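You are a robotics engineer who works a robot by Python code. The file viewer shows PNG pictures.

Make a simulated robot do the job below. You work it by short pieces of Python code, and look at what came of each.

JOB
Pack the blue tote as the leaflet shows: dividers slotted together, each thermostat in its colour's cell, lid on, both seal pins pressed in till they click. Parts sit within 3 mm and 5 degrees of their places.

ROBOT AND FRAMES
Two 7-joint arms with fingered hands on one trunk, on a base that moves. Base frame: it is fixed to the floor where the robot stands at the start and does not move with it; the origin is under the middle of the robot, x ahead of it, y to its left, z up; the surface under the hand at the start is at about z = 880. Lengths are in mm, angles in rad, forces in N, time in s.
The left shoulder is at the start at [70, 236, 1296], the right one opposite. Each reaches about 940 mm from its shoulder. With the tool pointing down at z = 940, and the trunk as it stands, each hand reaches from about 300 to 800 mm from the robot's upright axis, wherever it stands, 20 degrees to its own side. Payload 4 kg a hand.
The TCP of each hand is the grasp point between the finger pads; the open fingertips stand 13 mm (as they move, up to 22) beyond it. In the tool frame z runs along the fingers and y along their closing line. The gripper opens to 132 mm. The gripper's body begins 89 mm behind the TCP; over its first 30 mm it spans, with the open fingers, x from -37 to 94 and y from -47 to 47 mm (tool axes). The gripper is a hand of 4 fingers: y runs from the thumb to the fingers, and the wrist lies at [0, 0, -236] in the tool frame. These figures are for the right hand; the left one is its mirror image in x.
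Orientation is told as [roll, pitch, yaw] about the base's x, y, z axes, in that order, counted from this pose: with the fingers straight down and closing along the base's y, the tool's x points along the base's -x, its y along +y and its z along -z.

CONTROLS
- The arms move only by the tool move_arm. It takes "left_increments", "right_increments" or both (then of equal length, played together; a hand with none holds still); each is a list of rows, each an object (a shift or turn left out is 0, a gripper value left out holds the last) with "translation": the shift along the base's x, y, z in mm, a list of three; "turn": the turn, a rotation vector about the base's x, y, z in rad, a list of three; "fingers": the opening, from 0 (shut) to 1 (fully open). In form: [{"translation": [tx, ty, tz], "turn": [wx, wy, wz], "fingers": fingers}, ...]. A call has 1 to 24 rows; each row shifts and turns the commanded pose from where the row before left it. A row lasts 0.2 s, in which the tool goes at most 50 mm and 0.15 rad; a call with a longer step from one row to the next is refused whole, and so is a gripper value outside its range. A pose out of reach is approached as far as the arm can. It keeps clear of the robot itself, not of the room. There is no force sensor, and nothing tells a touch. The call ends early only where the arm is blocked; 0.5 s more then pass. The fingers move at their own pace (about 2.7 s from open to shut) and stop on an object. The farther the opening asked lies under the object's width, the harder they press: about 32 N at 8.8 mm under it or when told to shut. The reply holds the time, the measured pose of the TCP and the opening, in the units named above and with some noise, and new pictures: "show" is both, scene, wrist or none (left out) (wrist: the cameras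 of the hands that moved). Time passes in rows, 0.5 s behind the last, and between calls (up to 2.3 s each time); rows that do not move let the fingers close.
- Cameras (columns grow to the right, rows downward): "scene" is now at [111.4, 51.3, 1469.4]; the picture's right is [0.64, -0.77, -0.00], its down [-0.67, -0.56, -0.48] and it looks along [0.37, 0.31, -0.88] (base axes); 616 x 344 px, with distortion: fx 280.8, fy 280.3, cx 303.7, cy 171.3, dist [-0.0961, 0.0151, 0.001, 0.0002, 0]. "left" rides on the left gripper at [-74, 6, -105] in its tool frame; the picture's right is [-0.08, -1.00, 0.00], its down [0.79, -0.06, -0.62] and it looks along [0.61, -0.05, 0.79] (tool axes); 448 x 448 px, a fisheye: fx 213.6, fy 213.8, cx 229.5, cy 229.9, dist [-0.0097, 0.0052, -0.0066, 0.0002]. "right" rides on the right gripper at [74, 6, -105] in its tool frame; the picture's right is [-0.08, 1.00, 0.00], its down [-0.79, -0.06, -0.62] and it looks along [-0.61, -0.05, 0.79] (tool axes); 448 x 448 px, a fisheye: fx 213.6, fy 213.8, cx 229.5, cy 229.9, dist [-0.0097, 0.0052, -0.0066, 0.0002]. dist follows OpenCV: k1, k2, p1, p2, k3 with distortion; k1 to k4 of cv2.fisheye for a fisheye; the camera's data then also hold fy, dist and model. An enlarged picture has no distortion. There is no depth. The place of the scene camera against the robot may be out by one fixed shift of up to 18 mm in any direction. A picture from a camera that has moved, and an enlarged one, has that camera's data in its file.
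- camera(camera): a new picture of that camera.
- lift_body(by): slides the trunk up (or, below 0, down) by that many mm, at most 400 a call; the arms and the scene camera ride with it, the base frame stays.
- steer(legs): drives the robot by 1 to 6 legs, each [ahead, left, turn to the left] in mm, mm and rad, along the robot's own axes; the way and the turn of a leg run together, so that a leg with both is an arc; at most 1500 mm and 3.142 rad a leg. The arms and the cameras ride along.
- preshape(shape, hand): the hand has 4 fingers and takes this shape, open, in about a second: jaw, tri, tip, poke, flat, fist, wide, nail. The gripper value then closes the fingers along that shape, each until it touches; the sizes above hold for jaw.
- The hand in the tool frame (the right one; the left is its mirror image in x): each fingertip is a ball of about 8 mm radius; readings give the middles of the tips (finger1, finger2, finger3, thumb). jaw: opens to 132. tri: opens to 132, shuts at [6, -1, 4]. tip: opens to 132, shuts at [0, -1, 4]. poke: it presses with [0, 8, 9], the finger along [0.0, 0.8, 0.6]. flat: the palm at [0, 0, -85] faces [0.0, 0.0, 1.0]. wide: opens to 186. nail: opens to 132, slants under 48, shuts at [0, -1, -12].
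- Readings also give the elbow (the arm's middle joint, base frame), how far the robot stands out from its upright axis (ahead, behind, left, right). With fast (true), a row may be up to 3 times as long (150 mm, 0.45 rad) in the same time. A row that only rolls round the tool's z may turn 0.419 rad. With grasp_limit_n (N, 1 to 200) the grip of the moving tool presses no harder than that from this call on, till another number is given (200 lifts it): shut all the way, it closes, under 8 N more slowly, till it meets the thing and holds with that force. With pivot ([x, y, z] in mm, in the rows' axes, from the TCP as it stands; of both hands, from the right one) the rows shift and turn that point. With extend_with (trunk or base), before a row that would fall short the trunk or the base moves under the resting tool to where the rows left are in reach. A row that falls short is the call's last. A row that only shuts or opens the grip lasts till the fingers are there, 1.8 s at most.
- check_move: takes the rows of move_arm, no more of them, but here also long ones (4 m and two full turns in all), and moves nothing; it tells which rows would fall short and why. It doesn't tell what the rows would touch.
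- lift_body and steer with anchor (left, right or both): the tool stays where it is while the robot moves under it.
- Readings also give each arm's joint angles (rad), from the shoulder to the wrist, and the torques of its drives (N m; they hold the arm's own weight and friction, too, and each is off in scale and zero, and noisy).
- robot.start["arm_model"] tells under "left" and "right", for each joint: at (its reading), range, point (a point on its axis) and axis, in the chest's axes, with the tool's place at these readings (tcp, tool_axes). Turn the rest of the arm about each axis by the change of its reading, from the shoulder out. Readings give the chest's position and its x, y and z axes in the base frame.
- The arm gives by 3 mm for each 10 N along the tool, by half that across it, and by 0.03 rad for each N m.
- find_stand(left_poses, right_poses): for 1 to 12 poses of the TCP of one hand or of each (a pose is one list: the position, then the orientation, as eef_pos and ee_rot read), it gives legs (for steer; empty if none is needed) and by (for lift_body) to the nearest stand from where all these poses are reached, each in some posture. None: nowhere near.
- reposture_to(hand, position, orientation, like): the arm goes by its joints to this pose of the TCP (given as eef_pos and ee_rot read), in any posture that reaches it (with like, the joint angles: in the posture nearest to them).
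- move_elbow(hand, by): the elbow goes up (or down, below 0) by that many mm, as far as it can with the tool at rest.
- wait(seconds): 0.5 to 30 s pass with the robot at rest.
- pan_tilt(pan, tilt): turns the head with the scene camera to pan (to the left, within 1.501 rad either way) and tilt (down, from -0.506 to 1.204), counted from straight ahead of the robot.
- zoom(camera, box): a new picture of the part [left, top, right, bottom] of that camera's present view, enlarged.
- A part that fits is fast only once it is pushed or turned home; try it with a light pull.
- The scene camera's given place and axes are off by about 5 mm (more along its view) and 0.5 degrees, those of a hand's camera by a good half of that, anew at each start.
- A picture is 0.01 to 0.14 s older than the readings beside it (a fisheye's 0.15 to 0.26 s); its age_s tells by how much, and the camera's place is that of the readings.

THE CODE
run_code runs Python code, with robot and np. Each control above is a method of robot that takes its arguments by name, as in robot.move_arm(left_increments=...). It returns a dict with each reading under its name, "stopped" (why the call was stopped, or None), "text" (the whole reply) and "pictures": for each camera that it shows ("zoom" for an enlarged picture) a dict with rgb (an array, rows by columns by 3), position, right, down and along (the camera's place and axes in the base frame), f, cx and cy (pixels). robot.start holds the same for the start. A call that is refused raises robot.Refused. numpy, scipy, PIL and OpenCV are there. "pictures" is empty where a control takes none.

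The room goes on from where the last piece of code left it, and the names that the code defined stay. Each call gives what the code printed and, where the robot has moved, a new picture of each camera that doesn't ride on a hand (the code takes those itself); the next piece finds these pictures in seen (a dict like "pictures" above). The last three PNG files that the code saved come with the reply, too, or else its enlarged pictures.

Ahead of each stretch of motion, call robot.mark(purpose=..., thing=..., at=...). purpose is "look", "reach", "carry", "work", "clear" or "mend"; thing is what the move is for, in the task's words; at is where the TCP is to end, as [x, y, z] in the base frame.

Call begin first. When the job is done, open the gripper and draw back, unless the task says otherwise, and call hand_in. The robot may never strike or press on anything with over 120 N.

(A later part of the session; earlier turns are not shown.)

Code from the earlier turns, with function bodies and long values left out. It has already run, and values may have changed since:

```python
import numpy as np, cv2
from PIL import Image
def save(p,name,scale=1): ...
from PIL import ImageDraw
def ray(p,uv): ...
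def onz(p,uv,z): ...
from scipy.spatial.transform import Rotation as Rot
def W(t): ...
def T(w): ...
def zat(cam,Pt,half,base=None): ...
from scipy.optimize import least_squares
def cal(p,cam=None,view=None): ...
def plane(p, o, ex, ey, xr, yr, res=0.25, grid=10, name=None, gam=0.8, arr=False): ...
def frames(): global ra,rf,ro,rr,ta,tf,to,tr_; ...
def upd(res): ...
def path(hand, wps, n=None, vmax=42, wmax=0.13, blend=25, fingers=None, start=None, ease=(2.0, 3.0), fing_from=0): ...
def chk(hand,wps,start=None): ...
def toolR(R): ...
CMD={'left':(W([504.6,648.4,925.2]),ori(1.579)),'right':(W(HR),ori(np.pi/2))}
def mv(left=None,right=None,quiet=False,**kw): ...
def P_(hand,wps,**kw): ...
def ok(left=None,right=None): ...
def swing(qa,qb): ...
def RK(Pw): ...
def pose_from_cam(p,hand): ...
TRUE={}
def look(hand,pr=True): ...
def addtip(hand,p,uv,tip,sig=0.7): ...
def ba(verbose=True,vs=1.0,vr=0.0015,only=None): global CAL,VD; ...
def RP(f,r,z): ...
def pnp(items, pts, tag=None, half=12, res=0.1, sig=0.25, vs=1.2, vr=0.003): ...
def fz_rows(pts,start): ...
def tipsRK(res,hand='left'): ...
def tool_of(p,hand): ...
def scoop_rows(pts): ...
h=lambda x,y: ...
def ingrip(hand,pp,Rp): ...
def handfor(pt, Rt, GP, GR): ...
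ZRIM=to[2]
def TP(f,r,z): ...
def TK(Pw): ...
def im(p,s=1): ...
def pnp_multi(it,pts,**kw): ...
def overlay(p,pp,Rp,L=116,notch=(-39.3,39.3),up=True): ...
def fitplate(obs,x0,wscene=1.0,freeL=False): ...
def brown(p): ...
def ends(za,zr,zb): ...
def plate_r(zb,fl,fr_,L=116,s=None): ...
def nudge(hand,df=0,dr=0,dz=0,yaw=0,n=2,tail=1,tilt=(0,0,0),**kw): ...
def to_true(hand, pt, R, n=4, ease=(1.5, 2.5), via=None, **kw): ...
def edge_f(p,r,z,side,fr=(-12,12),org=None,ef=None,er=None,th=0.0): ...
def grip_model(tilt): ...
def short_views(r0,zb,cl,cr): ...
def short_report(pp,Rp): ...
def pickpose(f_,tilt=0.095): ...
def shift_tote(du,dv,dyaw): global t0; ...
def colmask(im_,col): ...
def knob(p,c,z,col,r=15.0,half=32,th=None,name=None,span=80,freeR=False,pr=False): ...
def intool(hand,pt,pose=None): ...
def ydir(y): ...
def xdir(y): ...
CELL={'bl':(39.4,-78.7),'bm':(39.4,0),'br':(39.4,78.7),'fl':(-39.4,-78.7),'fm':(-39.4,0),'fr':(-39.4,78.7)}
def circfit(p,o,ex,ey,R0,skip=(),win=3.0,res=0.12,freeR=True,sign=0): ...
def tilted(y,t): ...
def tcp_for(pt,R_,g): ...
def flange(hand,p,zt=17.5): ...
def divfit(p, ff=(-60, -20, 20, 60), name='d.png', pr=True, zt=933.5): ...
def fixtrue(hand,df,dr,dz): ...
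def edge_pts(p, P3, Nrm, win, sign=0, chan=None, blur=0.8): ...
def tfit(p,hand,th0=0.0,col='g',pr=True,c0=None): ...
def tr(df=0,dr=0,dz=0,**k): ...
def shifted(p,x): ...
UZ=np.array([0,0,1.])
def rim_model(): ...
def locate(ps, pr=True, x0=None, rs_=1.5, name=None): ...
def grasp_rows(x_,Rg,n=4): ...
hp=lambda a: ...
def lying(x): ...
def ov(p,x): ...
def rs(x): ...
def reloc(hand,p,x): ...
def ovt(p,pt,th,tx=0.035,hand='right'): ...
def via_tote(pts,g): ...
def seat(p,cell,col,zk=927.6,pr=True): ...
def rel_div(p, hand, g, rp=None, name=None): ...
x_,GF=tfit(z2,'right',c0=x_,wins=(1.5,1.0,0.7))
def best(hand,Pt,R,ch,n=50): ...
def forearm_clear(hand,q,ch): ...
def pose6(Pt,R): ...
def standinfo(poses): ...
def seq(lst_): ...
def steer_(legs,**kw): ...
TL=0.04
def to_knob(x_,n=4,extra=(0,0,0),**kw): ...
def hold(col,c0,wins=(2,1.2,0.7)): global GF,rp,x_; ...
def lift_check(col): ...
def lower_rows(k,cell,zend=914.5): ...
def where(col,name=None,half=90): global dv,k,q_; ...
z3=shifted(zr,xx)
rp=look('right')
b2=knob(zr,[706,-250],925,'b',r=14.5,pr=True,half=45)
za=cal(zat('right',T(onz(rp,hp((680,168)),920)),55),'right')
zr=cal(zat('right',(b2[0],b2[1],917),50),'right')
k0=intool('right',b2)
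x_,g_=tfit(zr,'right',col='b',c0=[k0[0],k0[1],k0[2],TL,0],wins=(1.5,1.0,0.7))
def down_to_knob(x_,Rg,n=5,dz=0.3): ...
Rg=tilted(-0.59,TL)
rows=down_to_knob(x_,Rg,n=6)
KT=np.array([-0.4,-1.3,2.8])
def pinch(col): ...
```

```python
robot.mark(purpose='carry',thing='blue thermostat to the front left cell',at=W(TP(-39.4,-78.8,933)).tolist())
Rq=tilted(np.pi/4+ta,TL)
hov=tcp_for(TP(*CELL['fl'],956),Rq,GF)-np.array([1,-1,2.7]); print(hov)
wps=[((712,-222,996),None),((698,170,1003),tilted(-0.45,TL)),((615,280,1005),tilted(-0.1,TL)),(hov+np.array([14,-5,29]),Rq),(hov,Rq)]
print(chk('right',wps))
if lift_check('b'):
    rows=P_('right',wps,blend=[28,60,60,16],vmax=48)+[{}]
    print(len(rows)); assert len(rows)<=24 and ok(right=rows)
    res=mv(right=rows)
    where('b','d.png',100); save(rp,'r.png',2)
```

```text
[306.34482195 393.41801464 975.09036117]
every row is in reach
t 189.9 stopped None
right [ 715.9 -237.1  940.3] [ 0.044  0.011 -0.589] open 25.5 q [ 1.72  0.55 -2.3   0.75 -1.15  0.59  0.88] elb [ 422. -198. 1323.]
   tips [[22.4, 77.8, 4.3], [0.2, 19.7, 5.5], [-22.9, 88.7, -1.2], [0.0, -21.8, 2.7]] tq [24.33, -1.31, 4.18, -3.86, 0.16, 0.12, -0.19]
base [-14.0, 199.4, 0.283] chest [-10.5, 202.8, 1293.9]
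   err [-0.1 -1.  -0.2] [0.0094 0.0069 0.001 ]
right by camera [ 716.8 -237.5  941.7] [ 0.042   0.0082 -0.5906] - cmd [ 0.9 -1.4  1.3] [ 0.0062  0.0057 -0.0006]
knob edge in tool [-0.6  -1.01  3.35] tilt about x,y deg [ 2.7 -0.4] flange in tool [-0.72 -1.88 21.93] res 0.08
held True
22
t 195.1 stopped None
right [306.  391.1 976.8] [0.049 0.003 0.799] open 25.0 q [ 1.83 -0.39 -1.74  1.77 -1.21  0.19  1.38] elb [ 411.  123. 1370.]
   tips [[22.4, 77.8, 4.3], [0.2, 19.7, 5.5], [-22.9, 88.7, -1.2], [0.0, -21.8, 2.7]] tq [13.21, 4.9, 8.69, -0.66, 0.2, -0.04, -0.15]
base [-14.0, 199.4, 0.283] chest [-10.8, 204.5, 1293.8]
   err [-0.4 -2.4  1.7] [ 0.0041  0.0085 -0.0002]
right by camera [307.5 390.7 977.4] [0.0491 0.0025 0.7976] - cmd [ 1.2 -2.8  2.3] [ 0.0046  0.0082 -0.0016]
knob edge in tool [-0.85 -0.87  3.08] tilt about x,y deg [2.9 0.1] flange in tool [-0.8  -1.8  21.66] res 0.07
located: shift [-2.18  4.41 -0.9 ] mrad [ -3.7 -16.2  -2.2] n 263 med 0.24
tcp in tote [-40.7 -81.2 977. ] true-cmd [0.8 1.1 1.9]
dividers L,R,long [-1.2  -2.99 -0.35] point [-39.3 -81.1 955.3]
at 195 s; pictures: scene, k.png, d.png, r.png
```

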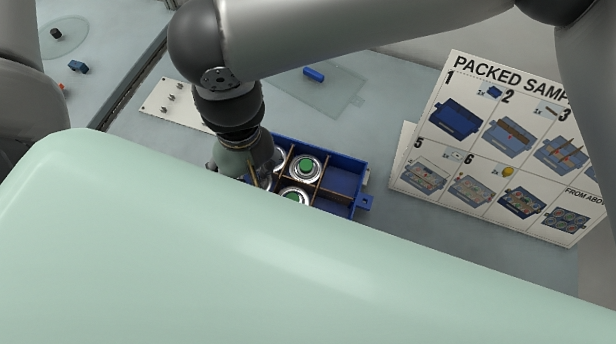

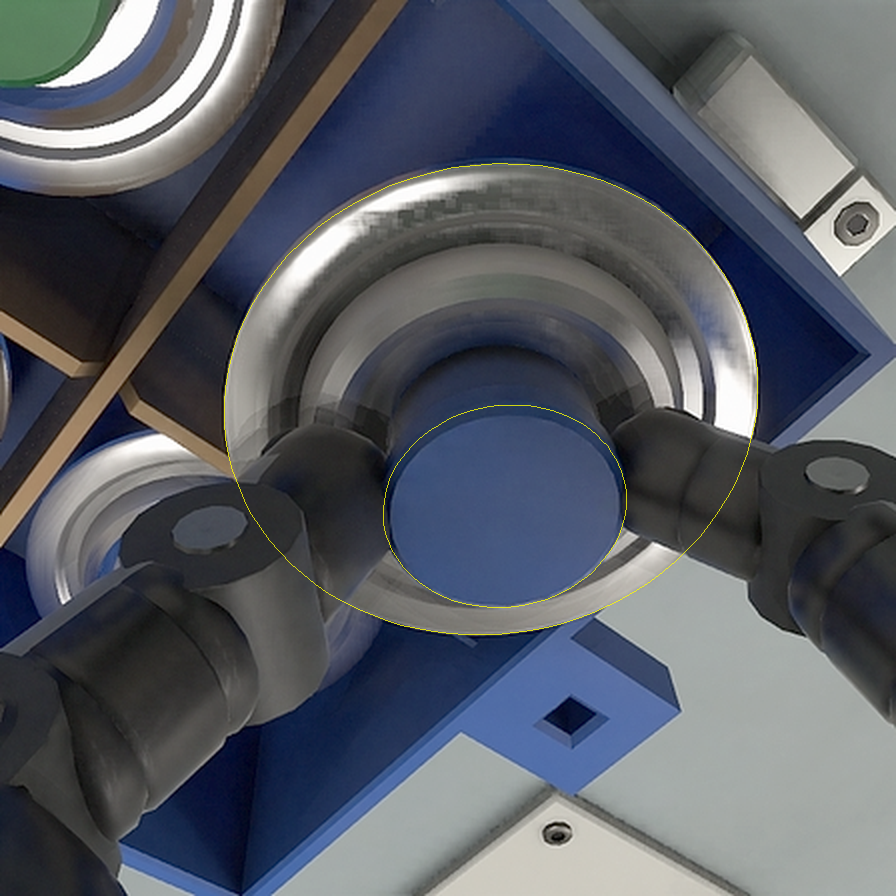

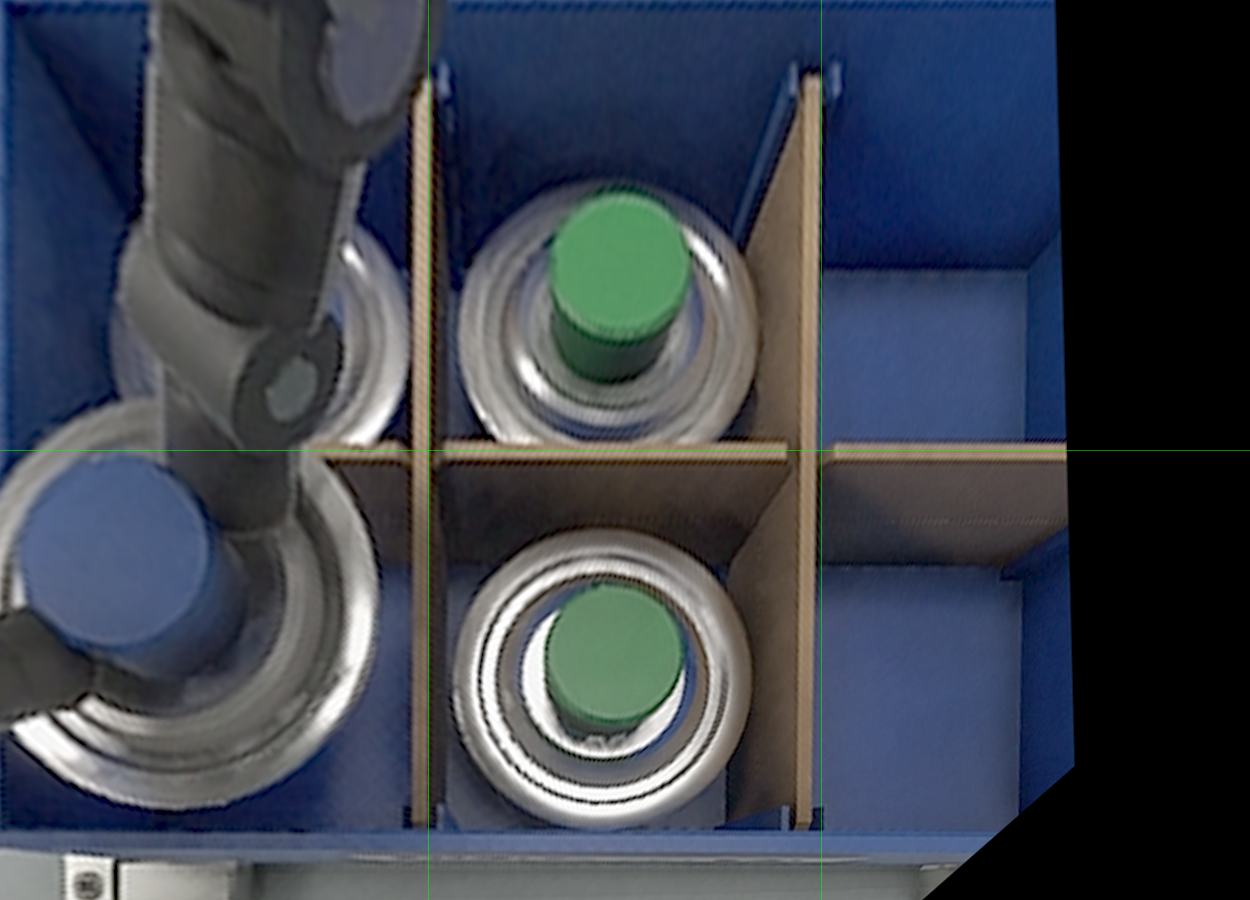

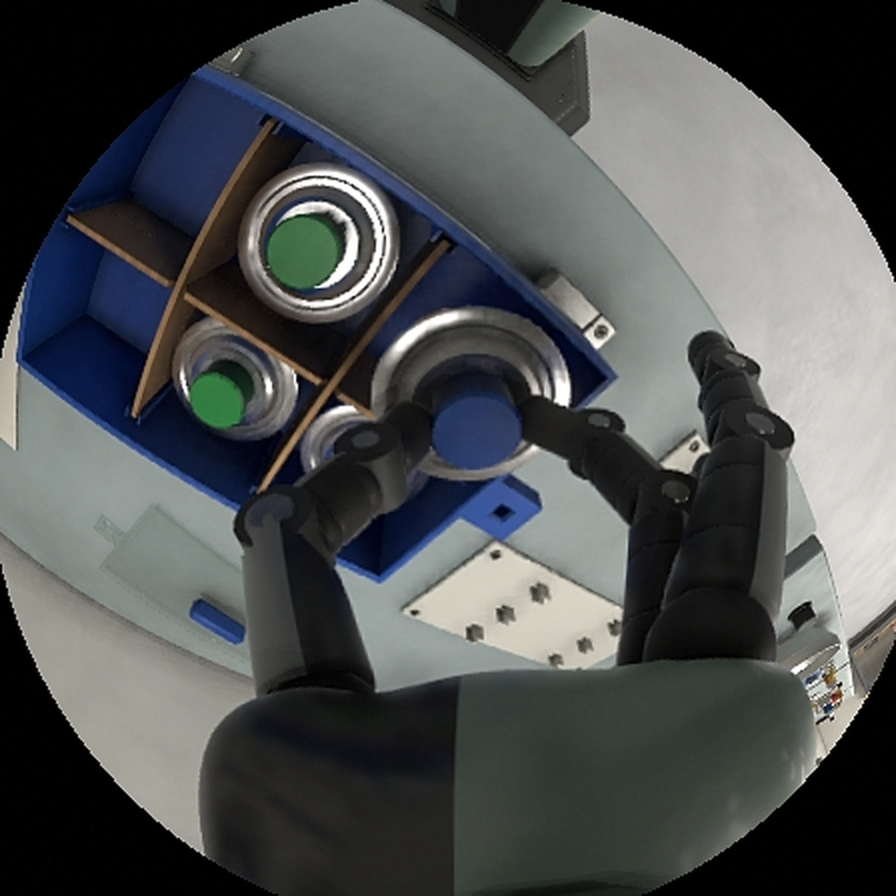

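```python
DIV={'L':-39.35-0.15,'R':39.35-0.8,'G':-0.2}
def div_model():
    P=[];N=[]
    for sg in (-1,1):
        for f0 in np.arange(-66,67,6.):
            if abs(f0)>7:
                for r0 in (DIV['L'],DIV['R']): P.append(TP(f0,r0+sg*1.55,933.5)); N.append(sg*tr_)
        for r0 in np.arange(-105,106,6.):
            if abs(abs(r0)-39)>8: P.append(TP(DIV['G']+sg*1.55,r0,933.5)); N.append(sg*tf)
    return np.array(P),np.array(N)
def locate(ps,pr=True,x0=None,rs_=2.0,name=None,divs=True):
    sets=[(rim_model(),(-1,0,1),3.0)]+([(div_model(),(1,0,-0.7),3.0)] if divs else [])
    x=np.zeros(6) if x0 is None else np.array(x0,float)
    for win,sc in ((3.5,0.8),(2.0,0.4),(1.0,0.25)):
        obs=[]
        for p in ps:
            q=shifted(p,x)
            for (P,N),ch,th in sets:
                dd=W(P)-q['position']; vis=(dd@q['along'])/np.linalg.norm(dd,axis=1)>0.5
                e,s1=edge_pts(q,W(P[vis]),W(N[vis]),win,sign=-1,chan=ch,blur=0.6); kk=s1>th
                if kk.sum(): obs.append((p,np.array([ray(p,a) for a in e[kk]]),P[vis][kk],N[vis][kk],e[kk],np.linalg.norm(dd[vis][kk],axis=1)))
        def rs(x):
            Rm=Rot.from_rotvec(W(x[3:]/1000.)).as_matrix(); r_=[]
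            for p,D_,P1,N1,e,ds in obs:
                D1=T(D_@Rm.T); o=T(p['position'])+x[:3]; X=o+D1*((P1[:,2]-o[2])/D1[:,2])[:,None]; r_.append(((X-P1)*N1).sum(1)*np.minimum(1,170/ds))
            return np.concatenate(r_)
        for it_ in range(6):
            w_=1/np.sqrt(1+(rs(x)/sc)**2)
            x=least_squares(lambda y:np.r_[rs(y)*w_/0.25/np.sqrt(len(w_)/25),y[:3]/4,y[3:]/rs_],x).x
    r_=rs(x)
    if pr: print('located: shift',x[:3].round(2),'mrad',x[3:].round(1),'n',len(r_),'med',np.median(np.abs(r_)).round(2))
    if name:
        p=ps[0]; I=Image.fromarray(np.clip(255*(p['rgb']/255.)**0.6,0,255).astype(np.uint8)); I=I.resize((I.width*2,I.height*2),Image.LANCZOS); d=ImageDraw.Draw(I); i0=0
        for ob in obs:
            if ob[0] is p:
                for e,r1 in zip(ob[4],r_[i0:]): a,b=(e+0.5)*2; d.ellipse([a-1.5,b-1.5,a+1.5,b+1.5],fill=(0,255,0) if abs(r1)<0.4 else (255,0,0))
            i0+=len(ob[4])
        I.save(name)
    return x
def rim_view(q,cell,name='e.png'):
    f0,r0=CELL[cell]; I=plane(q,TP(f0,r0,ZRIM),tr_,tf,(-55,55),(-55,55),0.12,grid=0,gam=0.55); d=ImageDraw.Draw(I,'RGBA')
    X=lambda r:(r-r0+55)/0.12; Y=lambda f:(55-(f-f0))/0.12
    for a,b in ((116.9,77.2),(121,81.4)): d.rectangle([X(-a),Y(b),X(a),Y(-b)],outline=(255,255,0,170))
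    I.save(name)
rp=look('right'); zr=cal(zat('right',T(TRUE['right'][0])+np.array([0,0,-25]),85),'right')
xx=locate([rp,zr],name='a.png'); k,dv,q_=rel_div(zr,'right',GF,rp,name='d.png'); rim_view(q_,'fl')
```

```text
right by camera [307.5 390.7 977.4] [0.0491 0.0025 0.7976] - cmd [ 1.2 -2.8  2.3] [ 0.0046  0.0082 -0.0016]
located: shift [-0.36  2.21  1.89] mrad [-0.3 -0.4  0.9] n 434 med 0.2
located: shift [-0.36  2.21  1.89] mrad [-0.3 -0.4  0.9] n 434 med 0.2
tcp in tote [-40.7 -79.5 979.2] true-cmd [ 0.8 -0.5  4.2]
dividers L,R,long [-0.23 -1.14  0.04] point [-39.7 -79.5 957.5]
at 195 s; pictures: a.png, d.png, e.png
```

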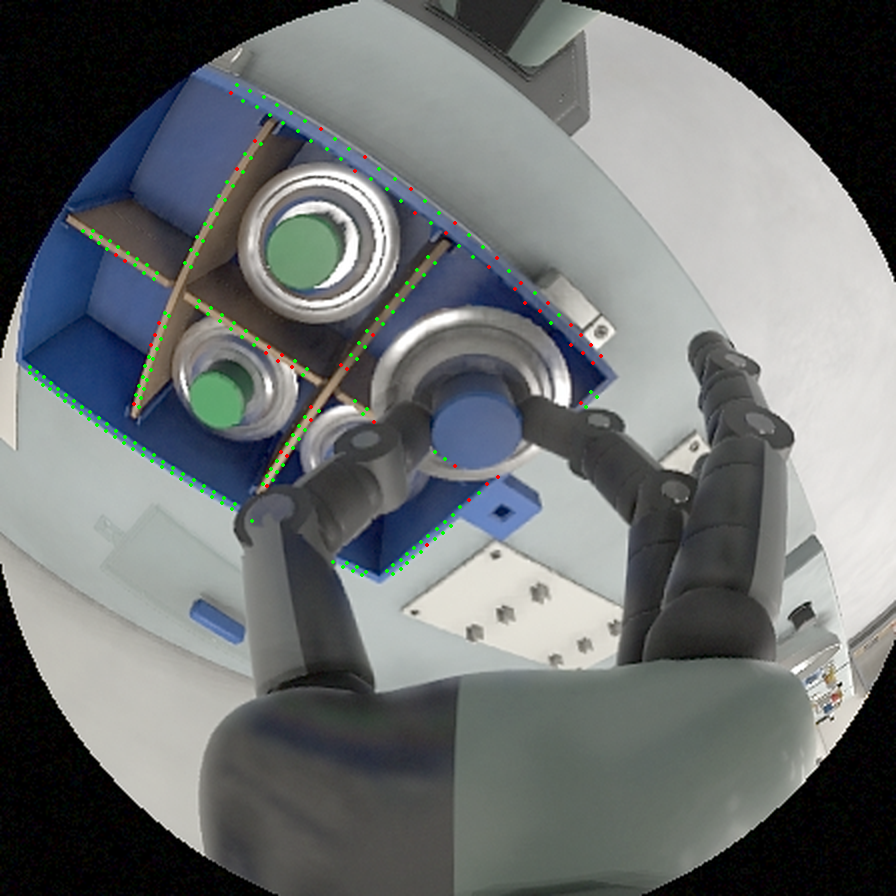

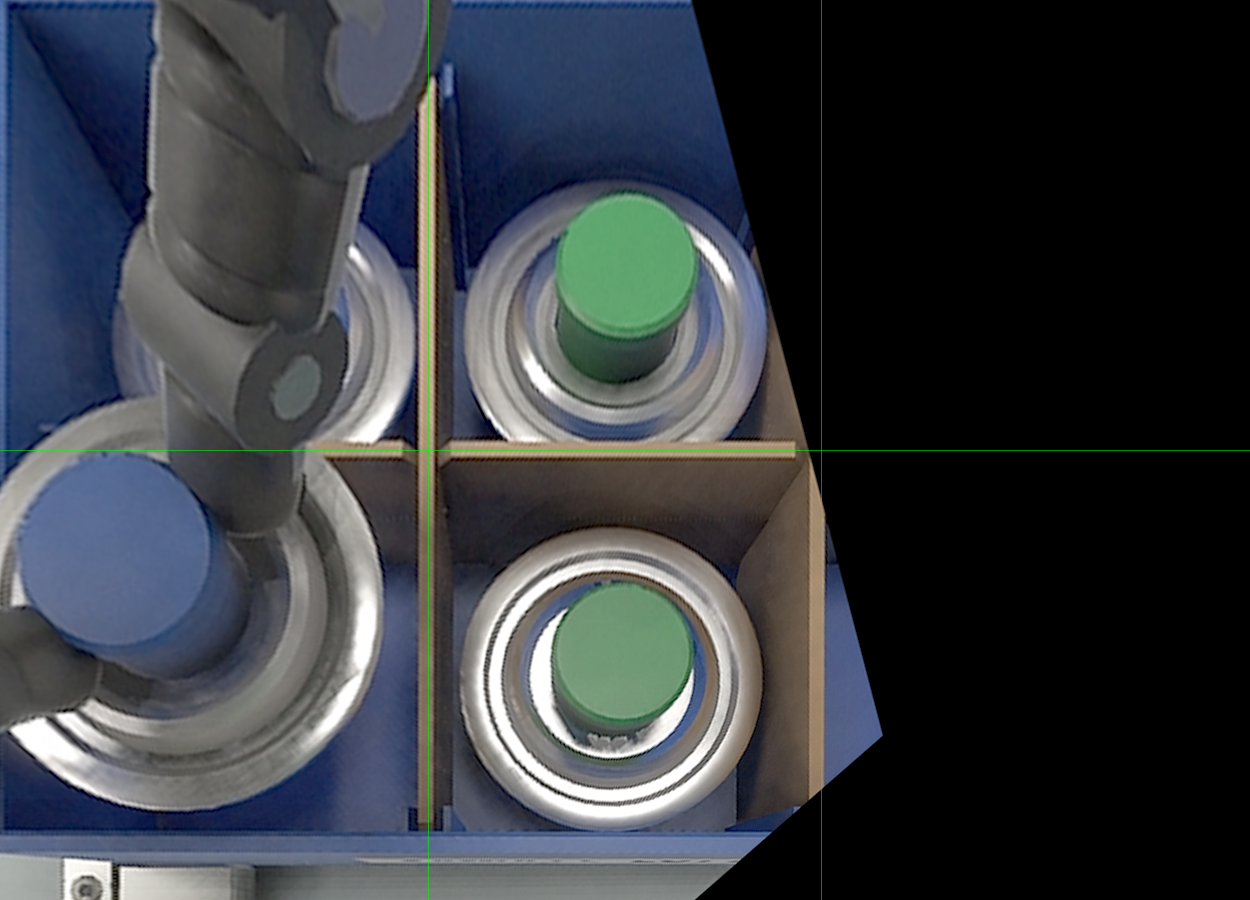

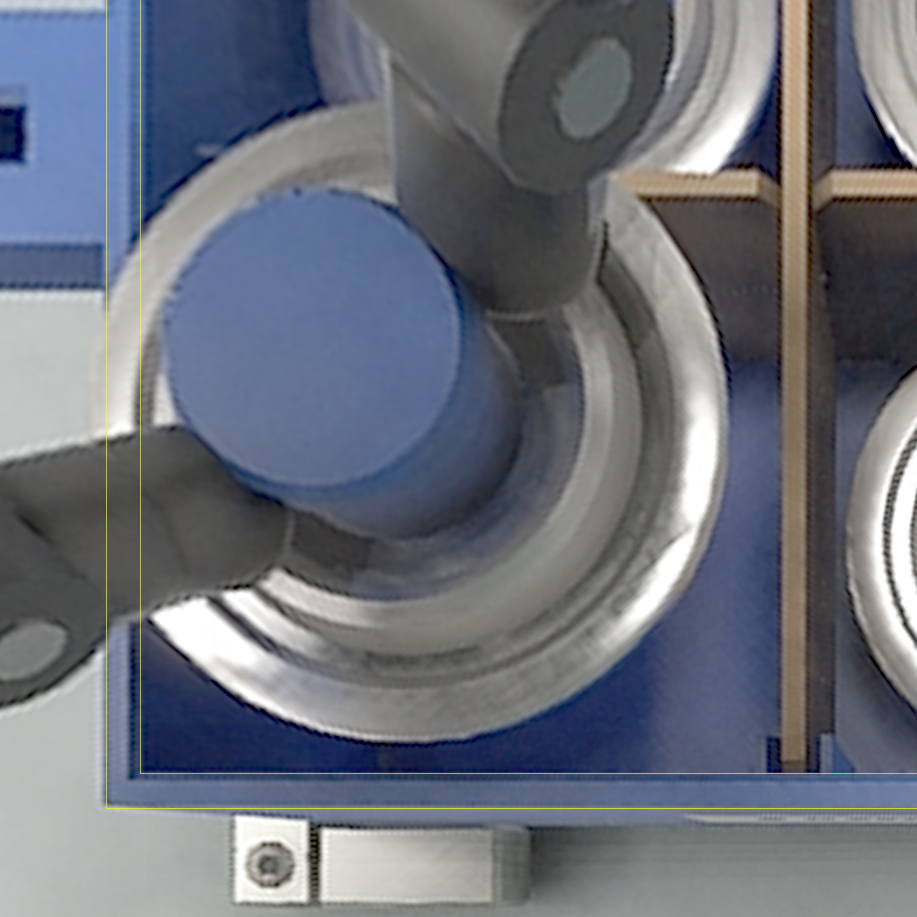

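```python
def where2(name=None,half=85):
    global k,dv,q_,rp
    rp=look('right'); zr=cal(zat('right',T(TRUE['right'][0])+np.array([0,0,-10]),half),'right'); k,dv,q_=rel_div(zr,'right',GF,rp,name=name); save(zr,'c.png',2)
rows=lower_rows(k,'fl'); assert ok(right=rows)
res=mv(right=rows)
where2()
```

```text
lower 0.4 0.7 -43.0
t 197.2 stopped None
right [306.  391.3 933.7] [0.049 0.003 0.799] open 25.4 q [ 1.72 -0.41 -1.81  1.73 -1.2   0.1   1.34] elb [ 417.  129. 1334.]
   tips [[22.4, 77.8, 4.3], [0.2, 19.7, 5.5], [-22.9, 88.7, -1.2], [0.0, -21.8, 2.7]] tq [14.32, 3.22, 8.84, 0.07, 0.14, 0.03, -0.12]
base [-14.0, 199.4, 0.283] chest [-10.9, 204.7, 1294.2]
   err [-0.7 -1.5  1.6] [ 0.0041  0.0085 -0.0002]
right by camera [306.3 389.8 933.5] [0.0502 0.0026 0.7989] - cmd [-0.4 -2.9  1.4] [ 0.0053  0.0091 -0.0003]
located: shift [0.82 0.48 1.89] mrad [-0.6 -0.7  1.2] n 378 med 0.18
tcp in tote [-40.7 -76.9 935.3] true-cmd [ 0.5 -2.4  3.3]
dividers L,R,long [-0.15   nan -0.11] point [-39.7 -77.  913.6]
at 197 s; pictures: scene, c.png
```

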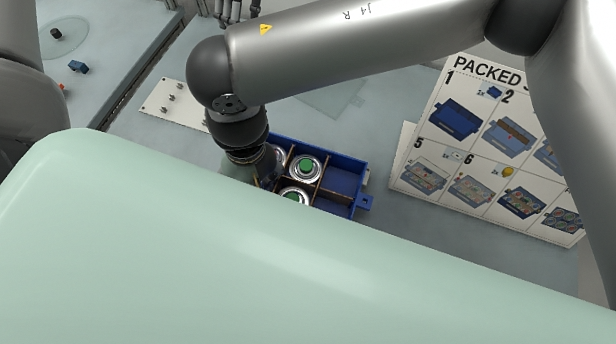

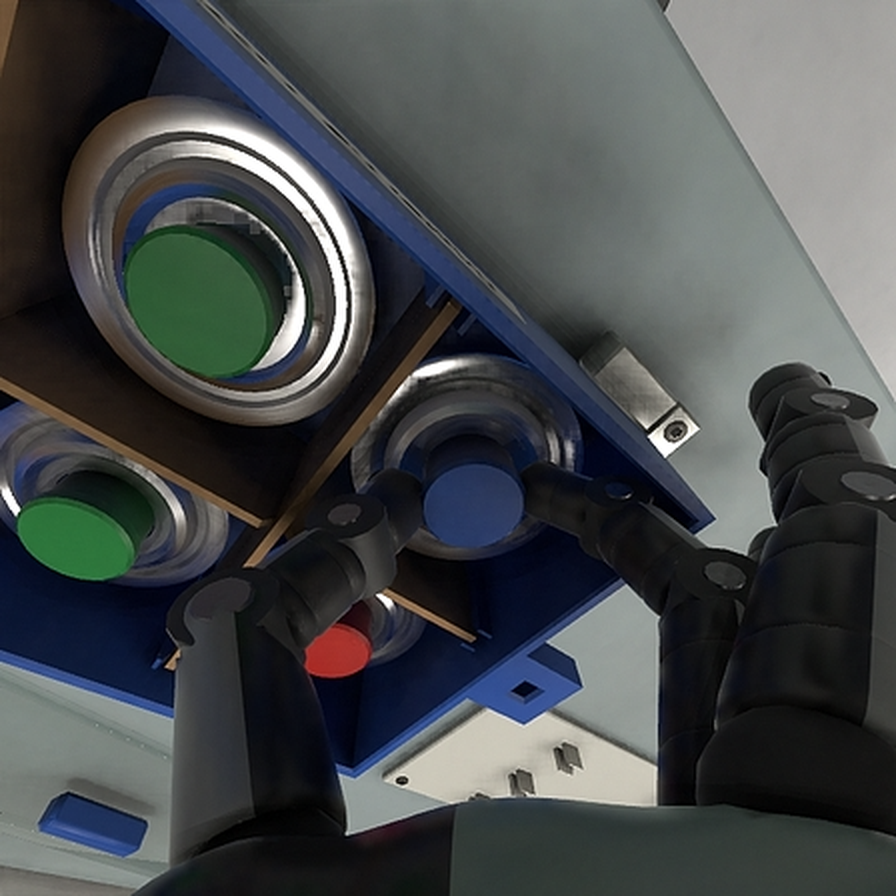

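```python
def set_down(cell,col,thing):
    df,dr=np.array(CELL[cell])-k[:2]; dz=910.7-k[2]
    mv(right=[tr(df,dr,dz*0.45),tr(0,0,dz*0.55),{}])
    robot.mark(purpose='clear',thing=thing,at=W(TP(*CELL[cell],977)).tolist())
    mv(right=[{'fingers':33/132},{},tr(0,0,4),tr(0,0,12),tr(0,0,18),tr(0,0,10),{}])
    global rp,z3
    rp=look('right'); f0,r0=CELL[cell]
    zr=cal(zat('right',TP(f0*0.6,r0*0.65,925),85),'right'); save(zr,'c.png',2)
    xx=locate([rp,zr]); z3=shifted(zr,xx); seat(z3,cell,col,929.3)
set_down('fl','b','blue thermostat in the front left cell')
seat(z3,'fm','g',929.3); seat(z3,'bm','g',929.3); 
zb=shifted(cal(zat('right',TP(*CELL['fl'],925),40),'right'),locate([rp],pr=False)); seat(zb,'fl','b',929.3); knob.img.save('k.png')
```

```text
t 198.0 stopped None
right [304.9 393.  929.3] [0.049 0.003 0.799] open 25.3 q [ 1.68 -0.4  -1.79  1.72 -1.25  0.08  1.32] elb [ 419.  130. 1320.]
   tips [[22.4, 77.8, 4.3], [0.2, 19.7, 5.5], [-22.9, 88.7, -1.2], [0.0, -21.8, 2.7]] tq [13.67, 2.04, 8.59, 0.22, 0.22, -0.08, -0.13]
base [-14.0, 199.4, 0.283] chest [-10.4, 206.0, 1291.2]
   err [-2.1 -1.5  0.1] [ 0.0041  0.0085 -0.0002]
t 200.5 stopped None
right [307.3 391.6 970.6] [0.047 0.003 0.799] open 32.3 q [ 1.81 -0.39 -1.75  1.76 -1.22  0.17  1.37] elb [ 410.  123. 1366.]
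   tips [[22.5, 100.5, -10.0], [0.0, 25.1, 6.1], [-23.4, 100.8, -10.5], [-0.6, -25.9, 3.4]] tq [13.12, 3.73, 8.54, -1.07, 0.17, 0.06, -0.19]
base [-14.0, 199.4, 0.283] chest [-10.4, 204.1, 1296.9]
   err [ 0.3 -2.9 -2.6] [ 0.0027  0.0071 -0.0002]
right by camera [307.3 391.6 972.7] [0.0486 0.0026 0.7989] - cmd [ 0.3 -3.  -0.5] [ 0.0042  0.008  -0.0003]
located: shift [0.52 0.45 1.09] mrad [-0.  -0.5  0.7] n 502 med 0.19
fl off (f,r) [0.5 1. ] free fit [0.6 0.5] cam at [ -88.  -22. 1080.]
fm off (f,r) [-0.1  0.2] free fit [0.1 0.3] cam at [ -88.  -22. 1080.]
bm off (f,r) [0.8 0.9] free fit [0.7 0.9] cam at [ -88.  -22. 1080.]
fl off (f,r) [-0.  -0.4] free fit [-1.9  0.4] cam at [ -88.  -22. 1080.]
at 201 s; pictures: scene, c.png, k.png
```

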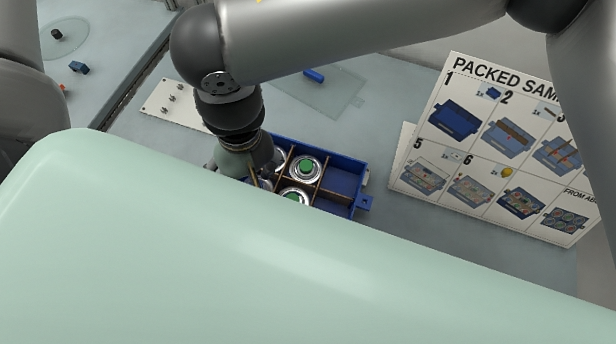

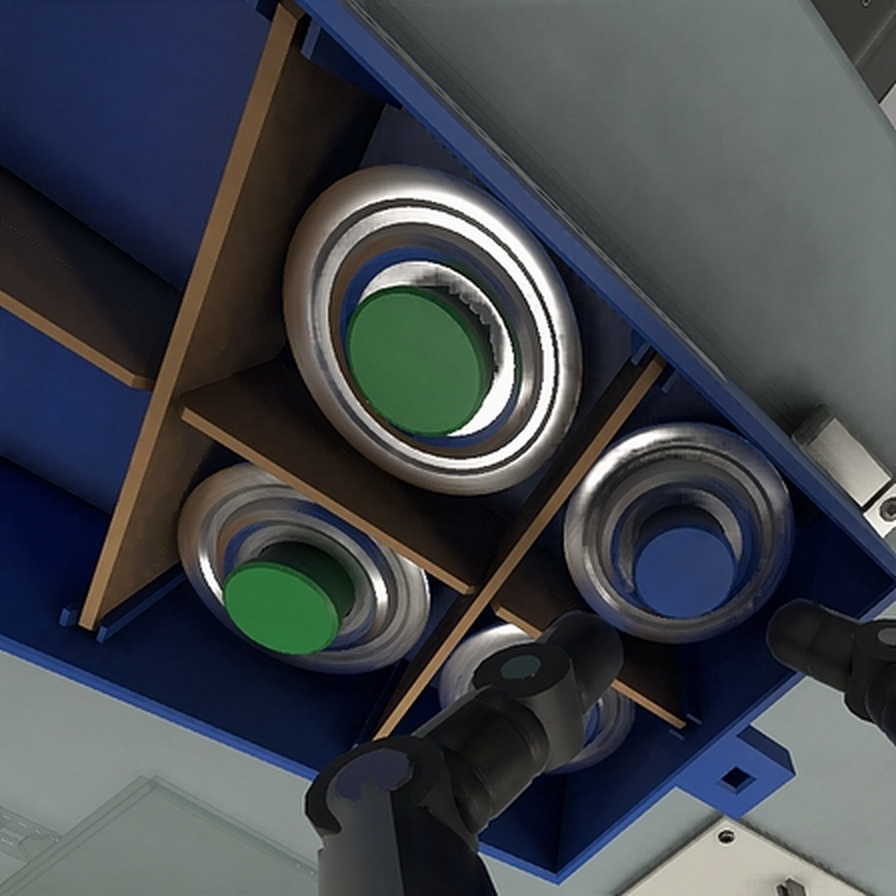

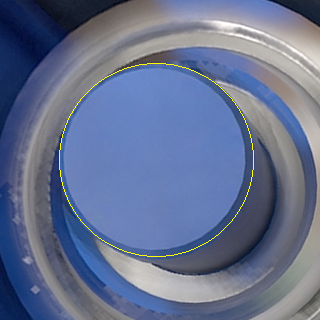

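```python
Rq=tilted(3*np.pi/4+ta,TL)
robot.mark(purpose='reach',thing='second red thermostat',at=W((680,35,927)).tolist())
wps=[((345,385,1000),tilted(1.0,TL)),((590,300,1003),tilted(2.1,TL)),((680,235,1003),Rq),((688,60,1003),None),((682,36,964),None)]
print(chk('right',wps))
rows=P_('right',wps,blend=[20,50,50,22],vmax=46,wmax=0.14,fingers=46/132)+[{}]
print(len(rows)); assert ok(right=rows)
res=mv(right=rows)
rp=look('right'); save(rp,'r.png',2)
zr=cal(zat('right',(680,35,917),70),'right')
r2=knob(zr,[680,35],925,'r',r=14.5,pr=True,half=45)
zr=cal(zat('right',(r2[0],r2[1],917),50),'right'); k0=intool('right',r2)
x_,g_=tfit(zr,'right',col='r',c0=[k0[0],k0[1],k0[2],TL,0],wins=(1.5,1.0,0.7)); tfit.img.save('k.png')
```

```text
every row is in reach
19
t 204.7 stopped None
right [680.1  36.1 963.8] [0.044 0.002 2.364] open 44.3 q [ 1.85  0.24 -2.24  1.2  -1.14  0.47 -1.4 ] elb [ 450.  -96. 1375.]
   tips [[22.8, 101.6, -12.1], [1.2, 29.5, 6.2], [-23.4, 100.8, -10.5], [0.9, -31.8, 4.4]] tq [23.94, 0.23, 5.72, -3.24, -0.22, 0.05, -0.13]
base [-14.0, 199.4, 0.283] chest [-9.8, 204.0, 1296.9]
   err [-1.9  0.1 -0.2] [-0.0043  0.0014 -0.006 ]
right by camera [682.1  35.8 964.9] [ 0.044  -0.0017  2.3643] - cmd [ 0.1 -0.2  0.9] [-0.0017  0.004  -0.0057]
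knob right [681.   28.4 925. ] r 14.5 n 50 med res 0.1
knob edge in tool [ 3.46  4.36 41.33] tilt about x,y deg [2.8 0.8] flange in tool [ 3.72  3.47 59.91] res 0.05
at 205 s; pictures: scene, r.png, k.png
```

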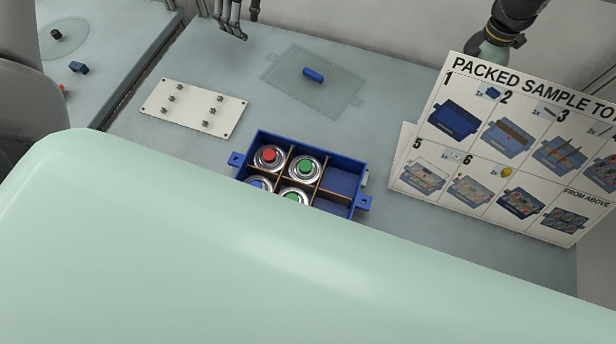

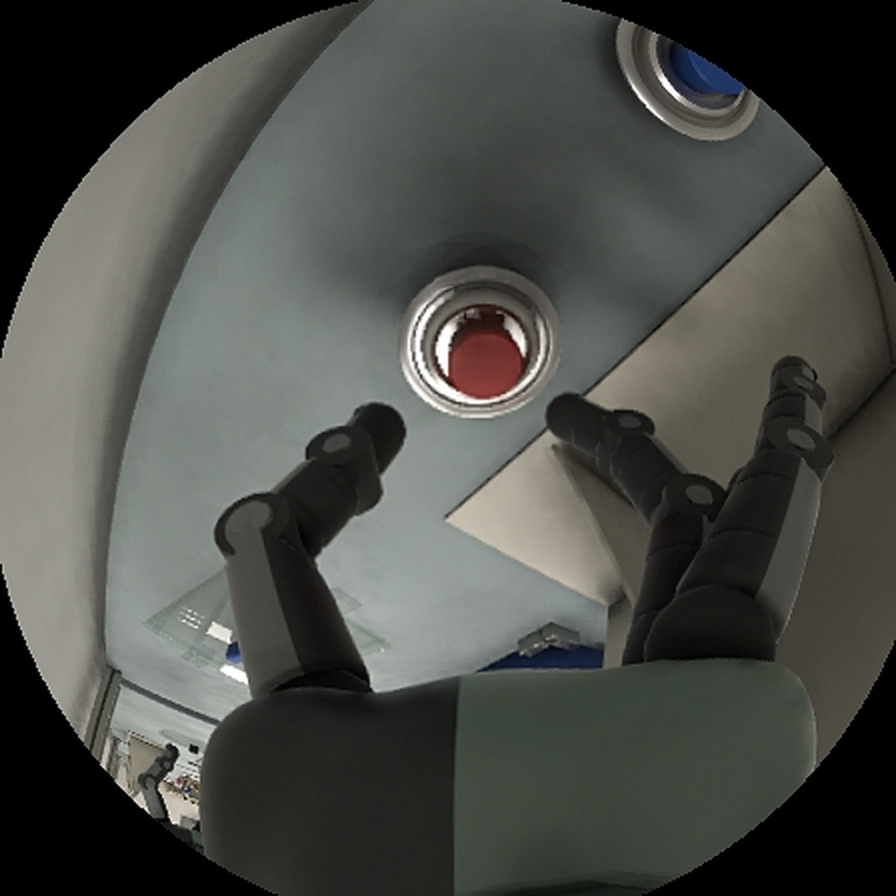

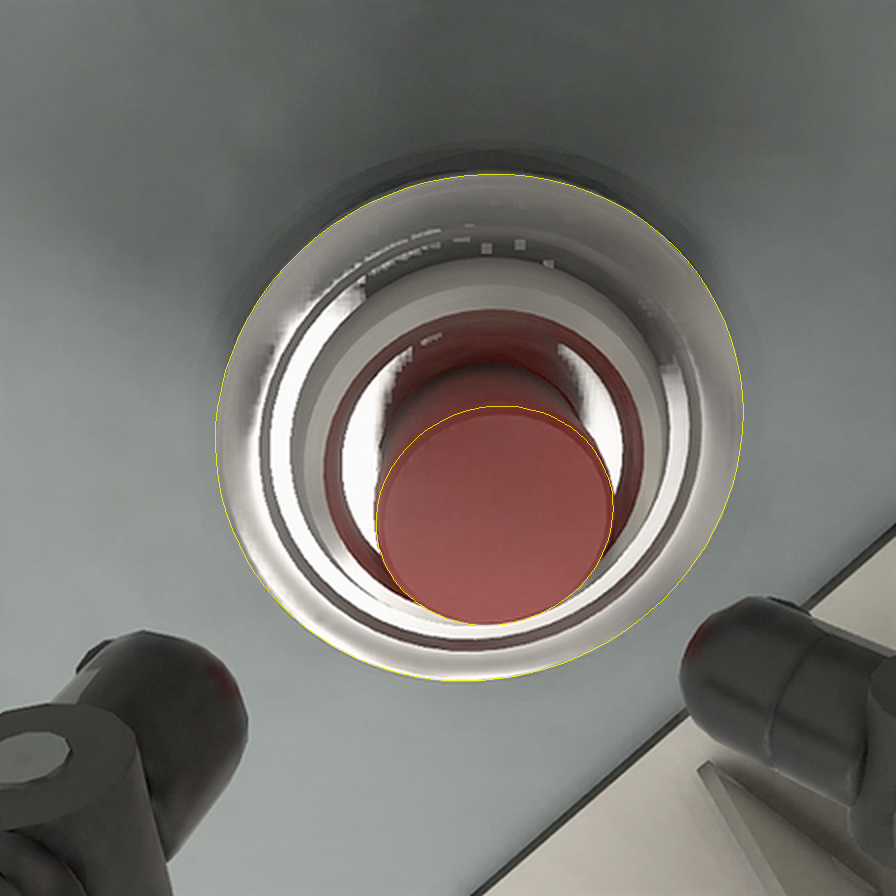

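```python
rows=down_to_knob(x_,Rq,n=5,dz=0.6); assert ok(right=rows)
res=mv(right=rows)
hold('r',[-0.6,-1.1,3,TL,0],wins=(3,1.2,0.7))
if np.linalg.norm(x_[:3]-KT)<3: pinch('r')
```

```text
knob [680.2  29.  923.8] tcp [679.7  27.9 927.2]
t 206.3 stopped None
right [677.4  27.4 928.1] [0.044 0.002 2.364] open 37.5 q [ 1.77  0.27 -2.19  1.18 -1.15  0.39 -1.44] elb [ 450. -106. 1344.]
   tips [[22.8, 101.6, -12.1], [-0.2, 27.0, 5.2], [-22.4, 101.5, -11.8], [-0.5, -29.3, 4.4]] tq [23.07, 0.41, 6.06, -2.61, -0.08, -0.03, -0.14]
base [-14.0, 199.4, 0.283] chest [-9.4, 203.8, 1294.0]
   err [-2.1 -0.8  1.7] [-0.0043  0.0014 -0.006 ]
right by camera [677.7  27.1 929. ] [ 0.0463 -0.0022  2.3631] - cmd [-1.8 -1.   2.7] [-0.003   0.006  -0.0069]
knob edge in tool [ 0.1  -2.24  5.17] tilt about x,y deg [2.8 0.7] flange in tool [ 0.34 -3.14 23.75] res 0.04
corr [ 0.9  0.2 -2.4]
t 208.8 stopped None
right [681.1  27.2 926. ] [0.044 0.002 2.364] open 25.8 q [ 1.76  0.26 -2.19  1.17 -1.15  0.39 -1.44] elb [ 451. -101. 1340.]
   tips [[22.5, 78.7, 2.9], [0.1, 20.1, 4.9], [-22.9, 78.9, 2.8], [0.0, -22.2, 2.9]] tq [22.57, 0.99, 6.09, -1.55, -0.21, 0.05, -0.1]
base [-14.0, 199.4, 0.283] chest [-9.5, 203.8, 1294.0]
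   err [ 0.6 -1.1  2.1] [-0.0043  0.0014 -0.006 ]
right by camera [680.2  26.8 926.8] [0.0461 0.0003 2.364 ] - cmd [-0.3 -1.5  2.9] [-0.0046  0.0041 -0.006 ]
knob edge in tool [-0.68 -0.26  2.73] tilt about x,y deg [2.9 0.8] flange in tool [-0.43 -1.2  21.31] res 0.05
at 209 s; pictures: scene, k.png
```

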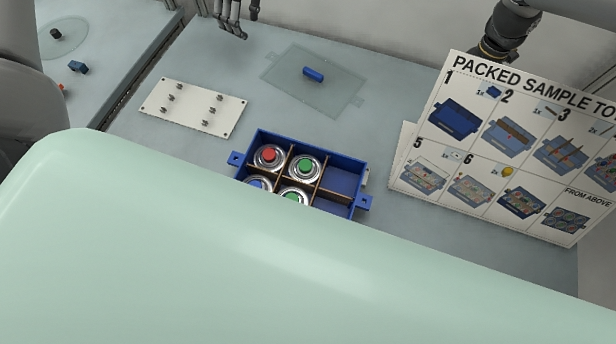

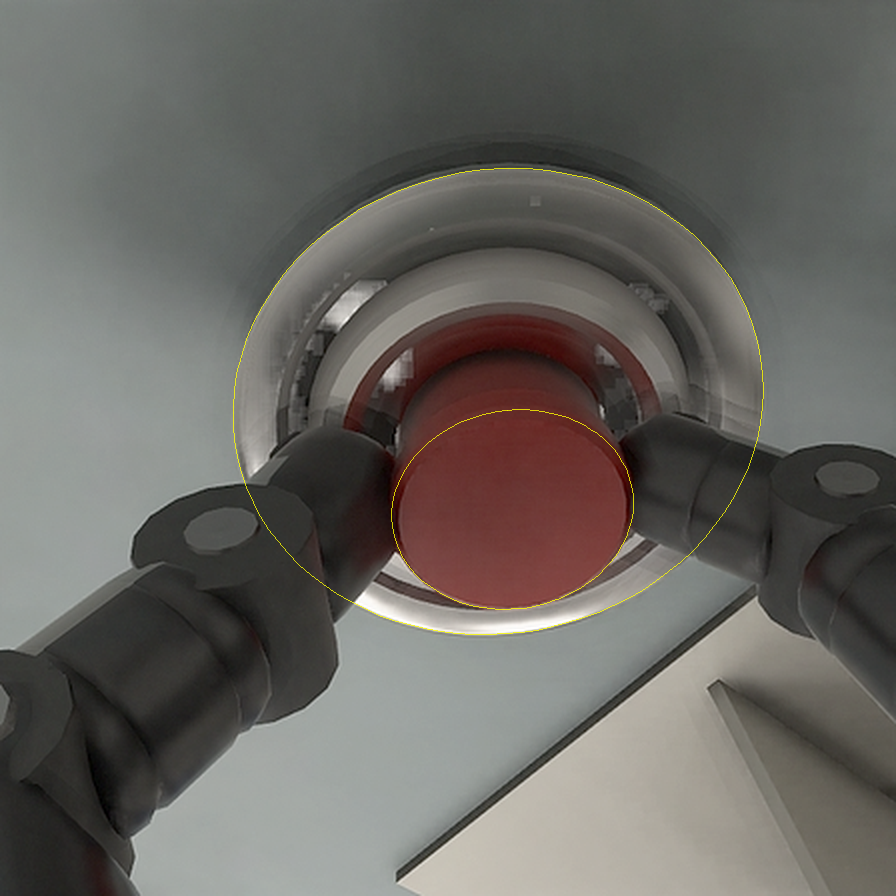

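```python
robot.mark(purpose='carry',thing='red thermostat to the front right cell',at=W(TP(-39.4,78.8,933)).tolist())
hov=tcp_for(TP(*CELL['fr'],956),Rq,GF)-np.array([0.7,-1.2,3.0]); print(hov)
wps=[((688,42,1000),None),((686,235,1004),None),((560,298,1005),None),(hov+np.array([14,4,29]),None),(hov,None)]
print(chk('right',wps))
if lift_check('r'):
    rows=P_('right',wps,blend=[26,55,60,16],vmax=46)+[{},{}]
    print(len(rows)); assert len(rows)<=24 and ok(right=rows)
    res=mv(right=rows)
    where('r',None,90); rim_view(q_,'fr'); save(rp,'r.png',2)
```

```text
[310.05123643 235.27439398 974.3388201 ]
every row is in reach
t 209.9 stopped None
right [678.8  27.8 938.7] [0.044 0.002 2.364] open 25.2 q [ 1.79  0.27 -2.18  1.19 -1.17  0.4  -1.44] elb [ 453. -106. 1352.]
   tips [[22.9, 77.3, 2.3], [0.1, 20.1, 4.9], [-22.8, 78.0, 4.0], [0.9, -21.5, 4.1]] tq [23.81, 0.57, 6.39, -3.0, -0.15, -0.09, -0.16]
base [-14.0, 199.4, 0.283] chest [-9.2, 203.9, 1294.0]
   err [-1.7 -0.6 -0.2] [-0.0043  0.0014 -0.006 ]
right by camera [678.9  27.5 942.6] [ 0.0457 -0.0015  2.3632] - cmd [-1.6 -0.9  3.6] [-0.003   0.0051 -0.0068]
knob edge in tool [-0.78 -0.44  2.87] tilt about x,y deg [2.4 1.1] flange in tool [-0.43 -1.2  21.45] res 0.06
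held True
18
t 214.0 stopped None
right [309.7 233.8 974.5] [0.041 0.002 2.372] open 25.3 q [ 1.87 -0.05 -1.81  2.24 -1.19  0.12 -0.1 ] elb [ 445.   12. 1394.]
   tips [[23.0, 77.6, 3.1], [0.1, 20.1, 4.9], [-22.8, 78.0, 4.0], [0.7, -21.2, 3.8]] tq [14.56, 2.81, 7.57, -0.44, -0.09, 0.12, -0.11]
base [-14.0, 199.4, 0.283] chest [-10.3, 204.8, 1297.1]
   err [-0.4 -1.4  0.2] [-0.0021 -0.0007  0.002 ]
right by camera [309.7 234.4 975.7] [0.0437 0.0007 2.3723] - cmd [-0.4 -0.9  1.4] [-0.0032  0.0021  0.0023]
knob edge in tool [-0.68 -0.5   3.  ] tilt about x,y deg [2.1 0.5] flange in tool [-0.51 -1.17 21.59] res 0.08
located: shift [ 1.14 -2.22  3.22] mrad [-0.5 -0.8  0.5] n 542 med 0.21
tcp in tote [-39.2  81.4 978.8] true-cmd [ 0.8 -3.2  4.5]
dividers L,R,long [-0.02 -0.39 -0.03] point [-39.4  80.9 957.2]
at 214 s; pictures: scene, k.png, e.png, r.png
```

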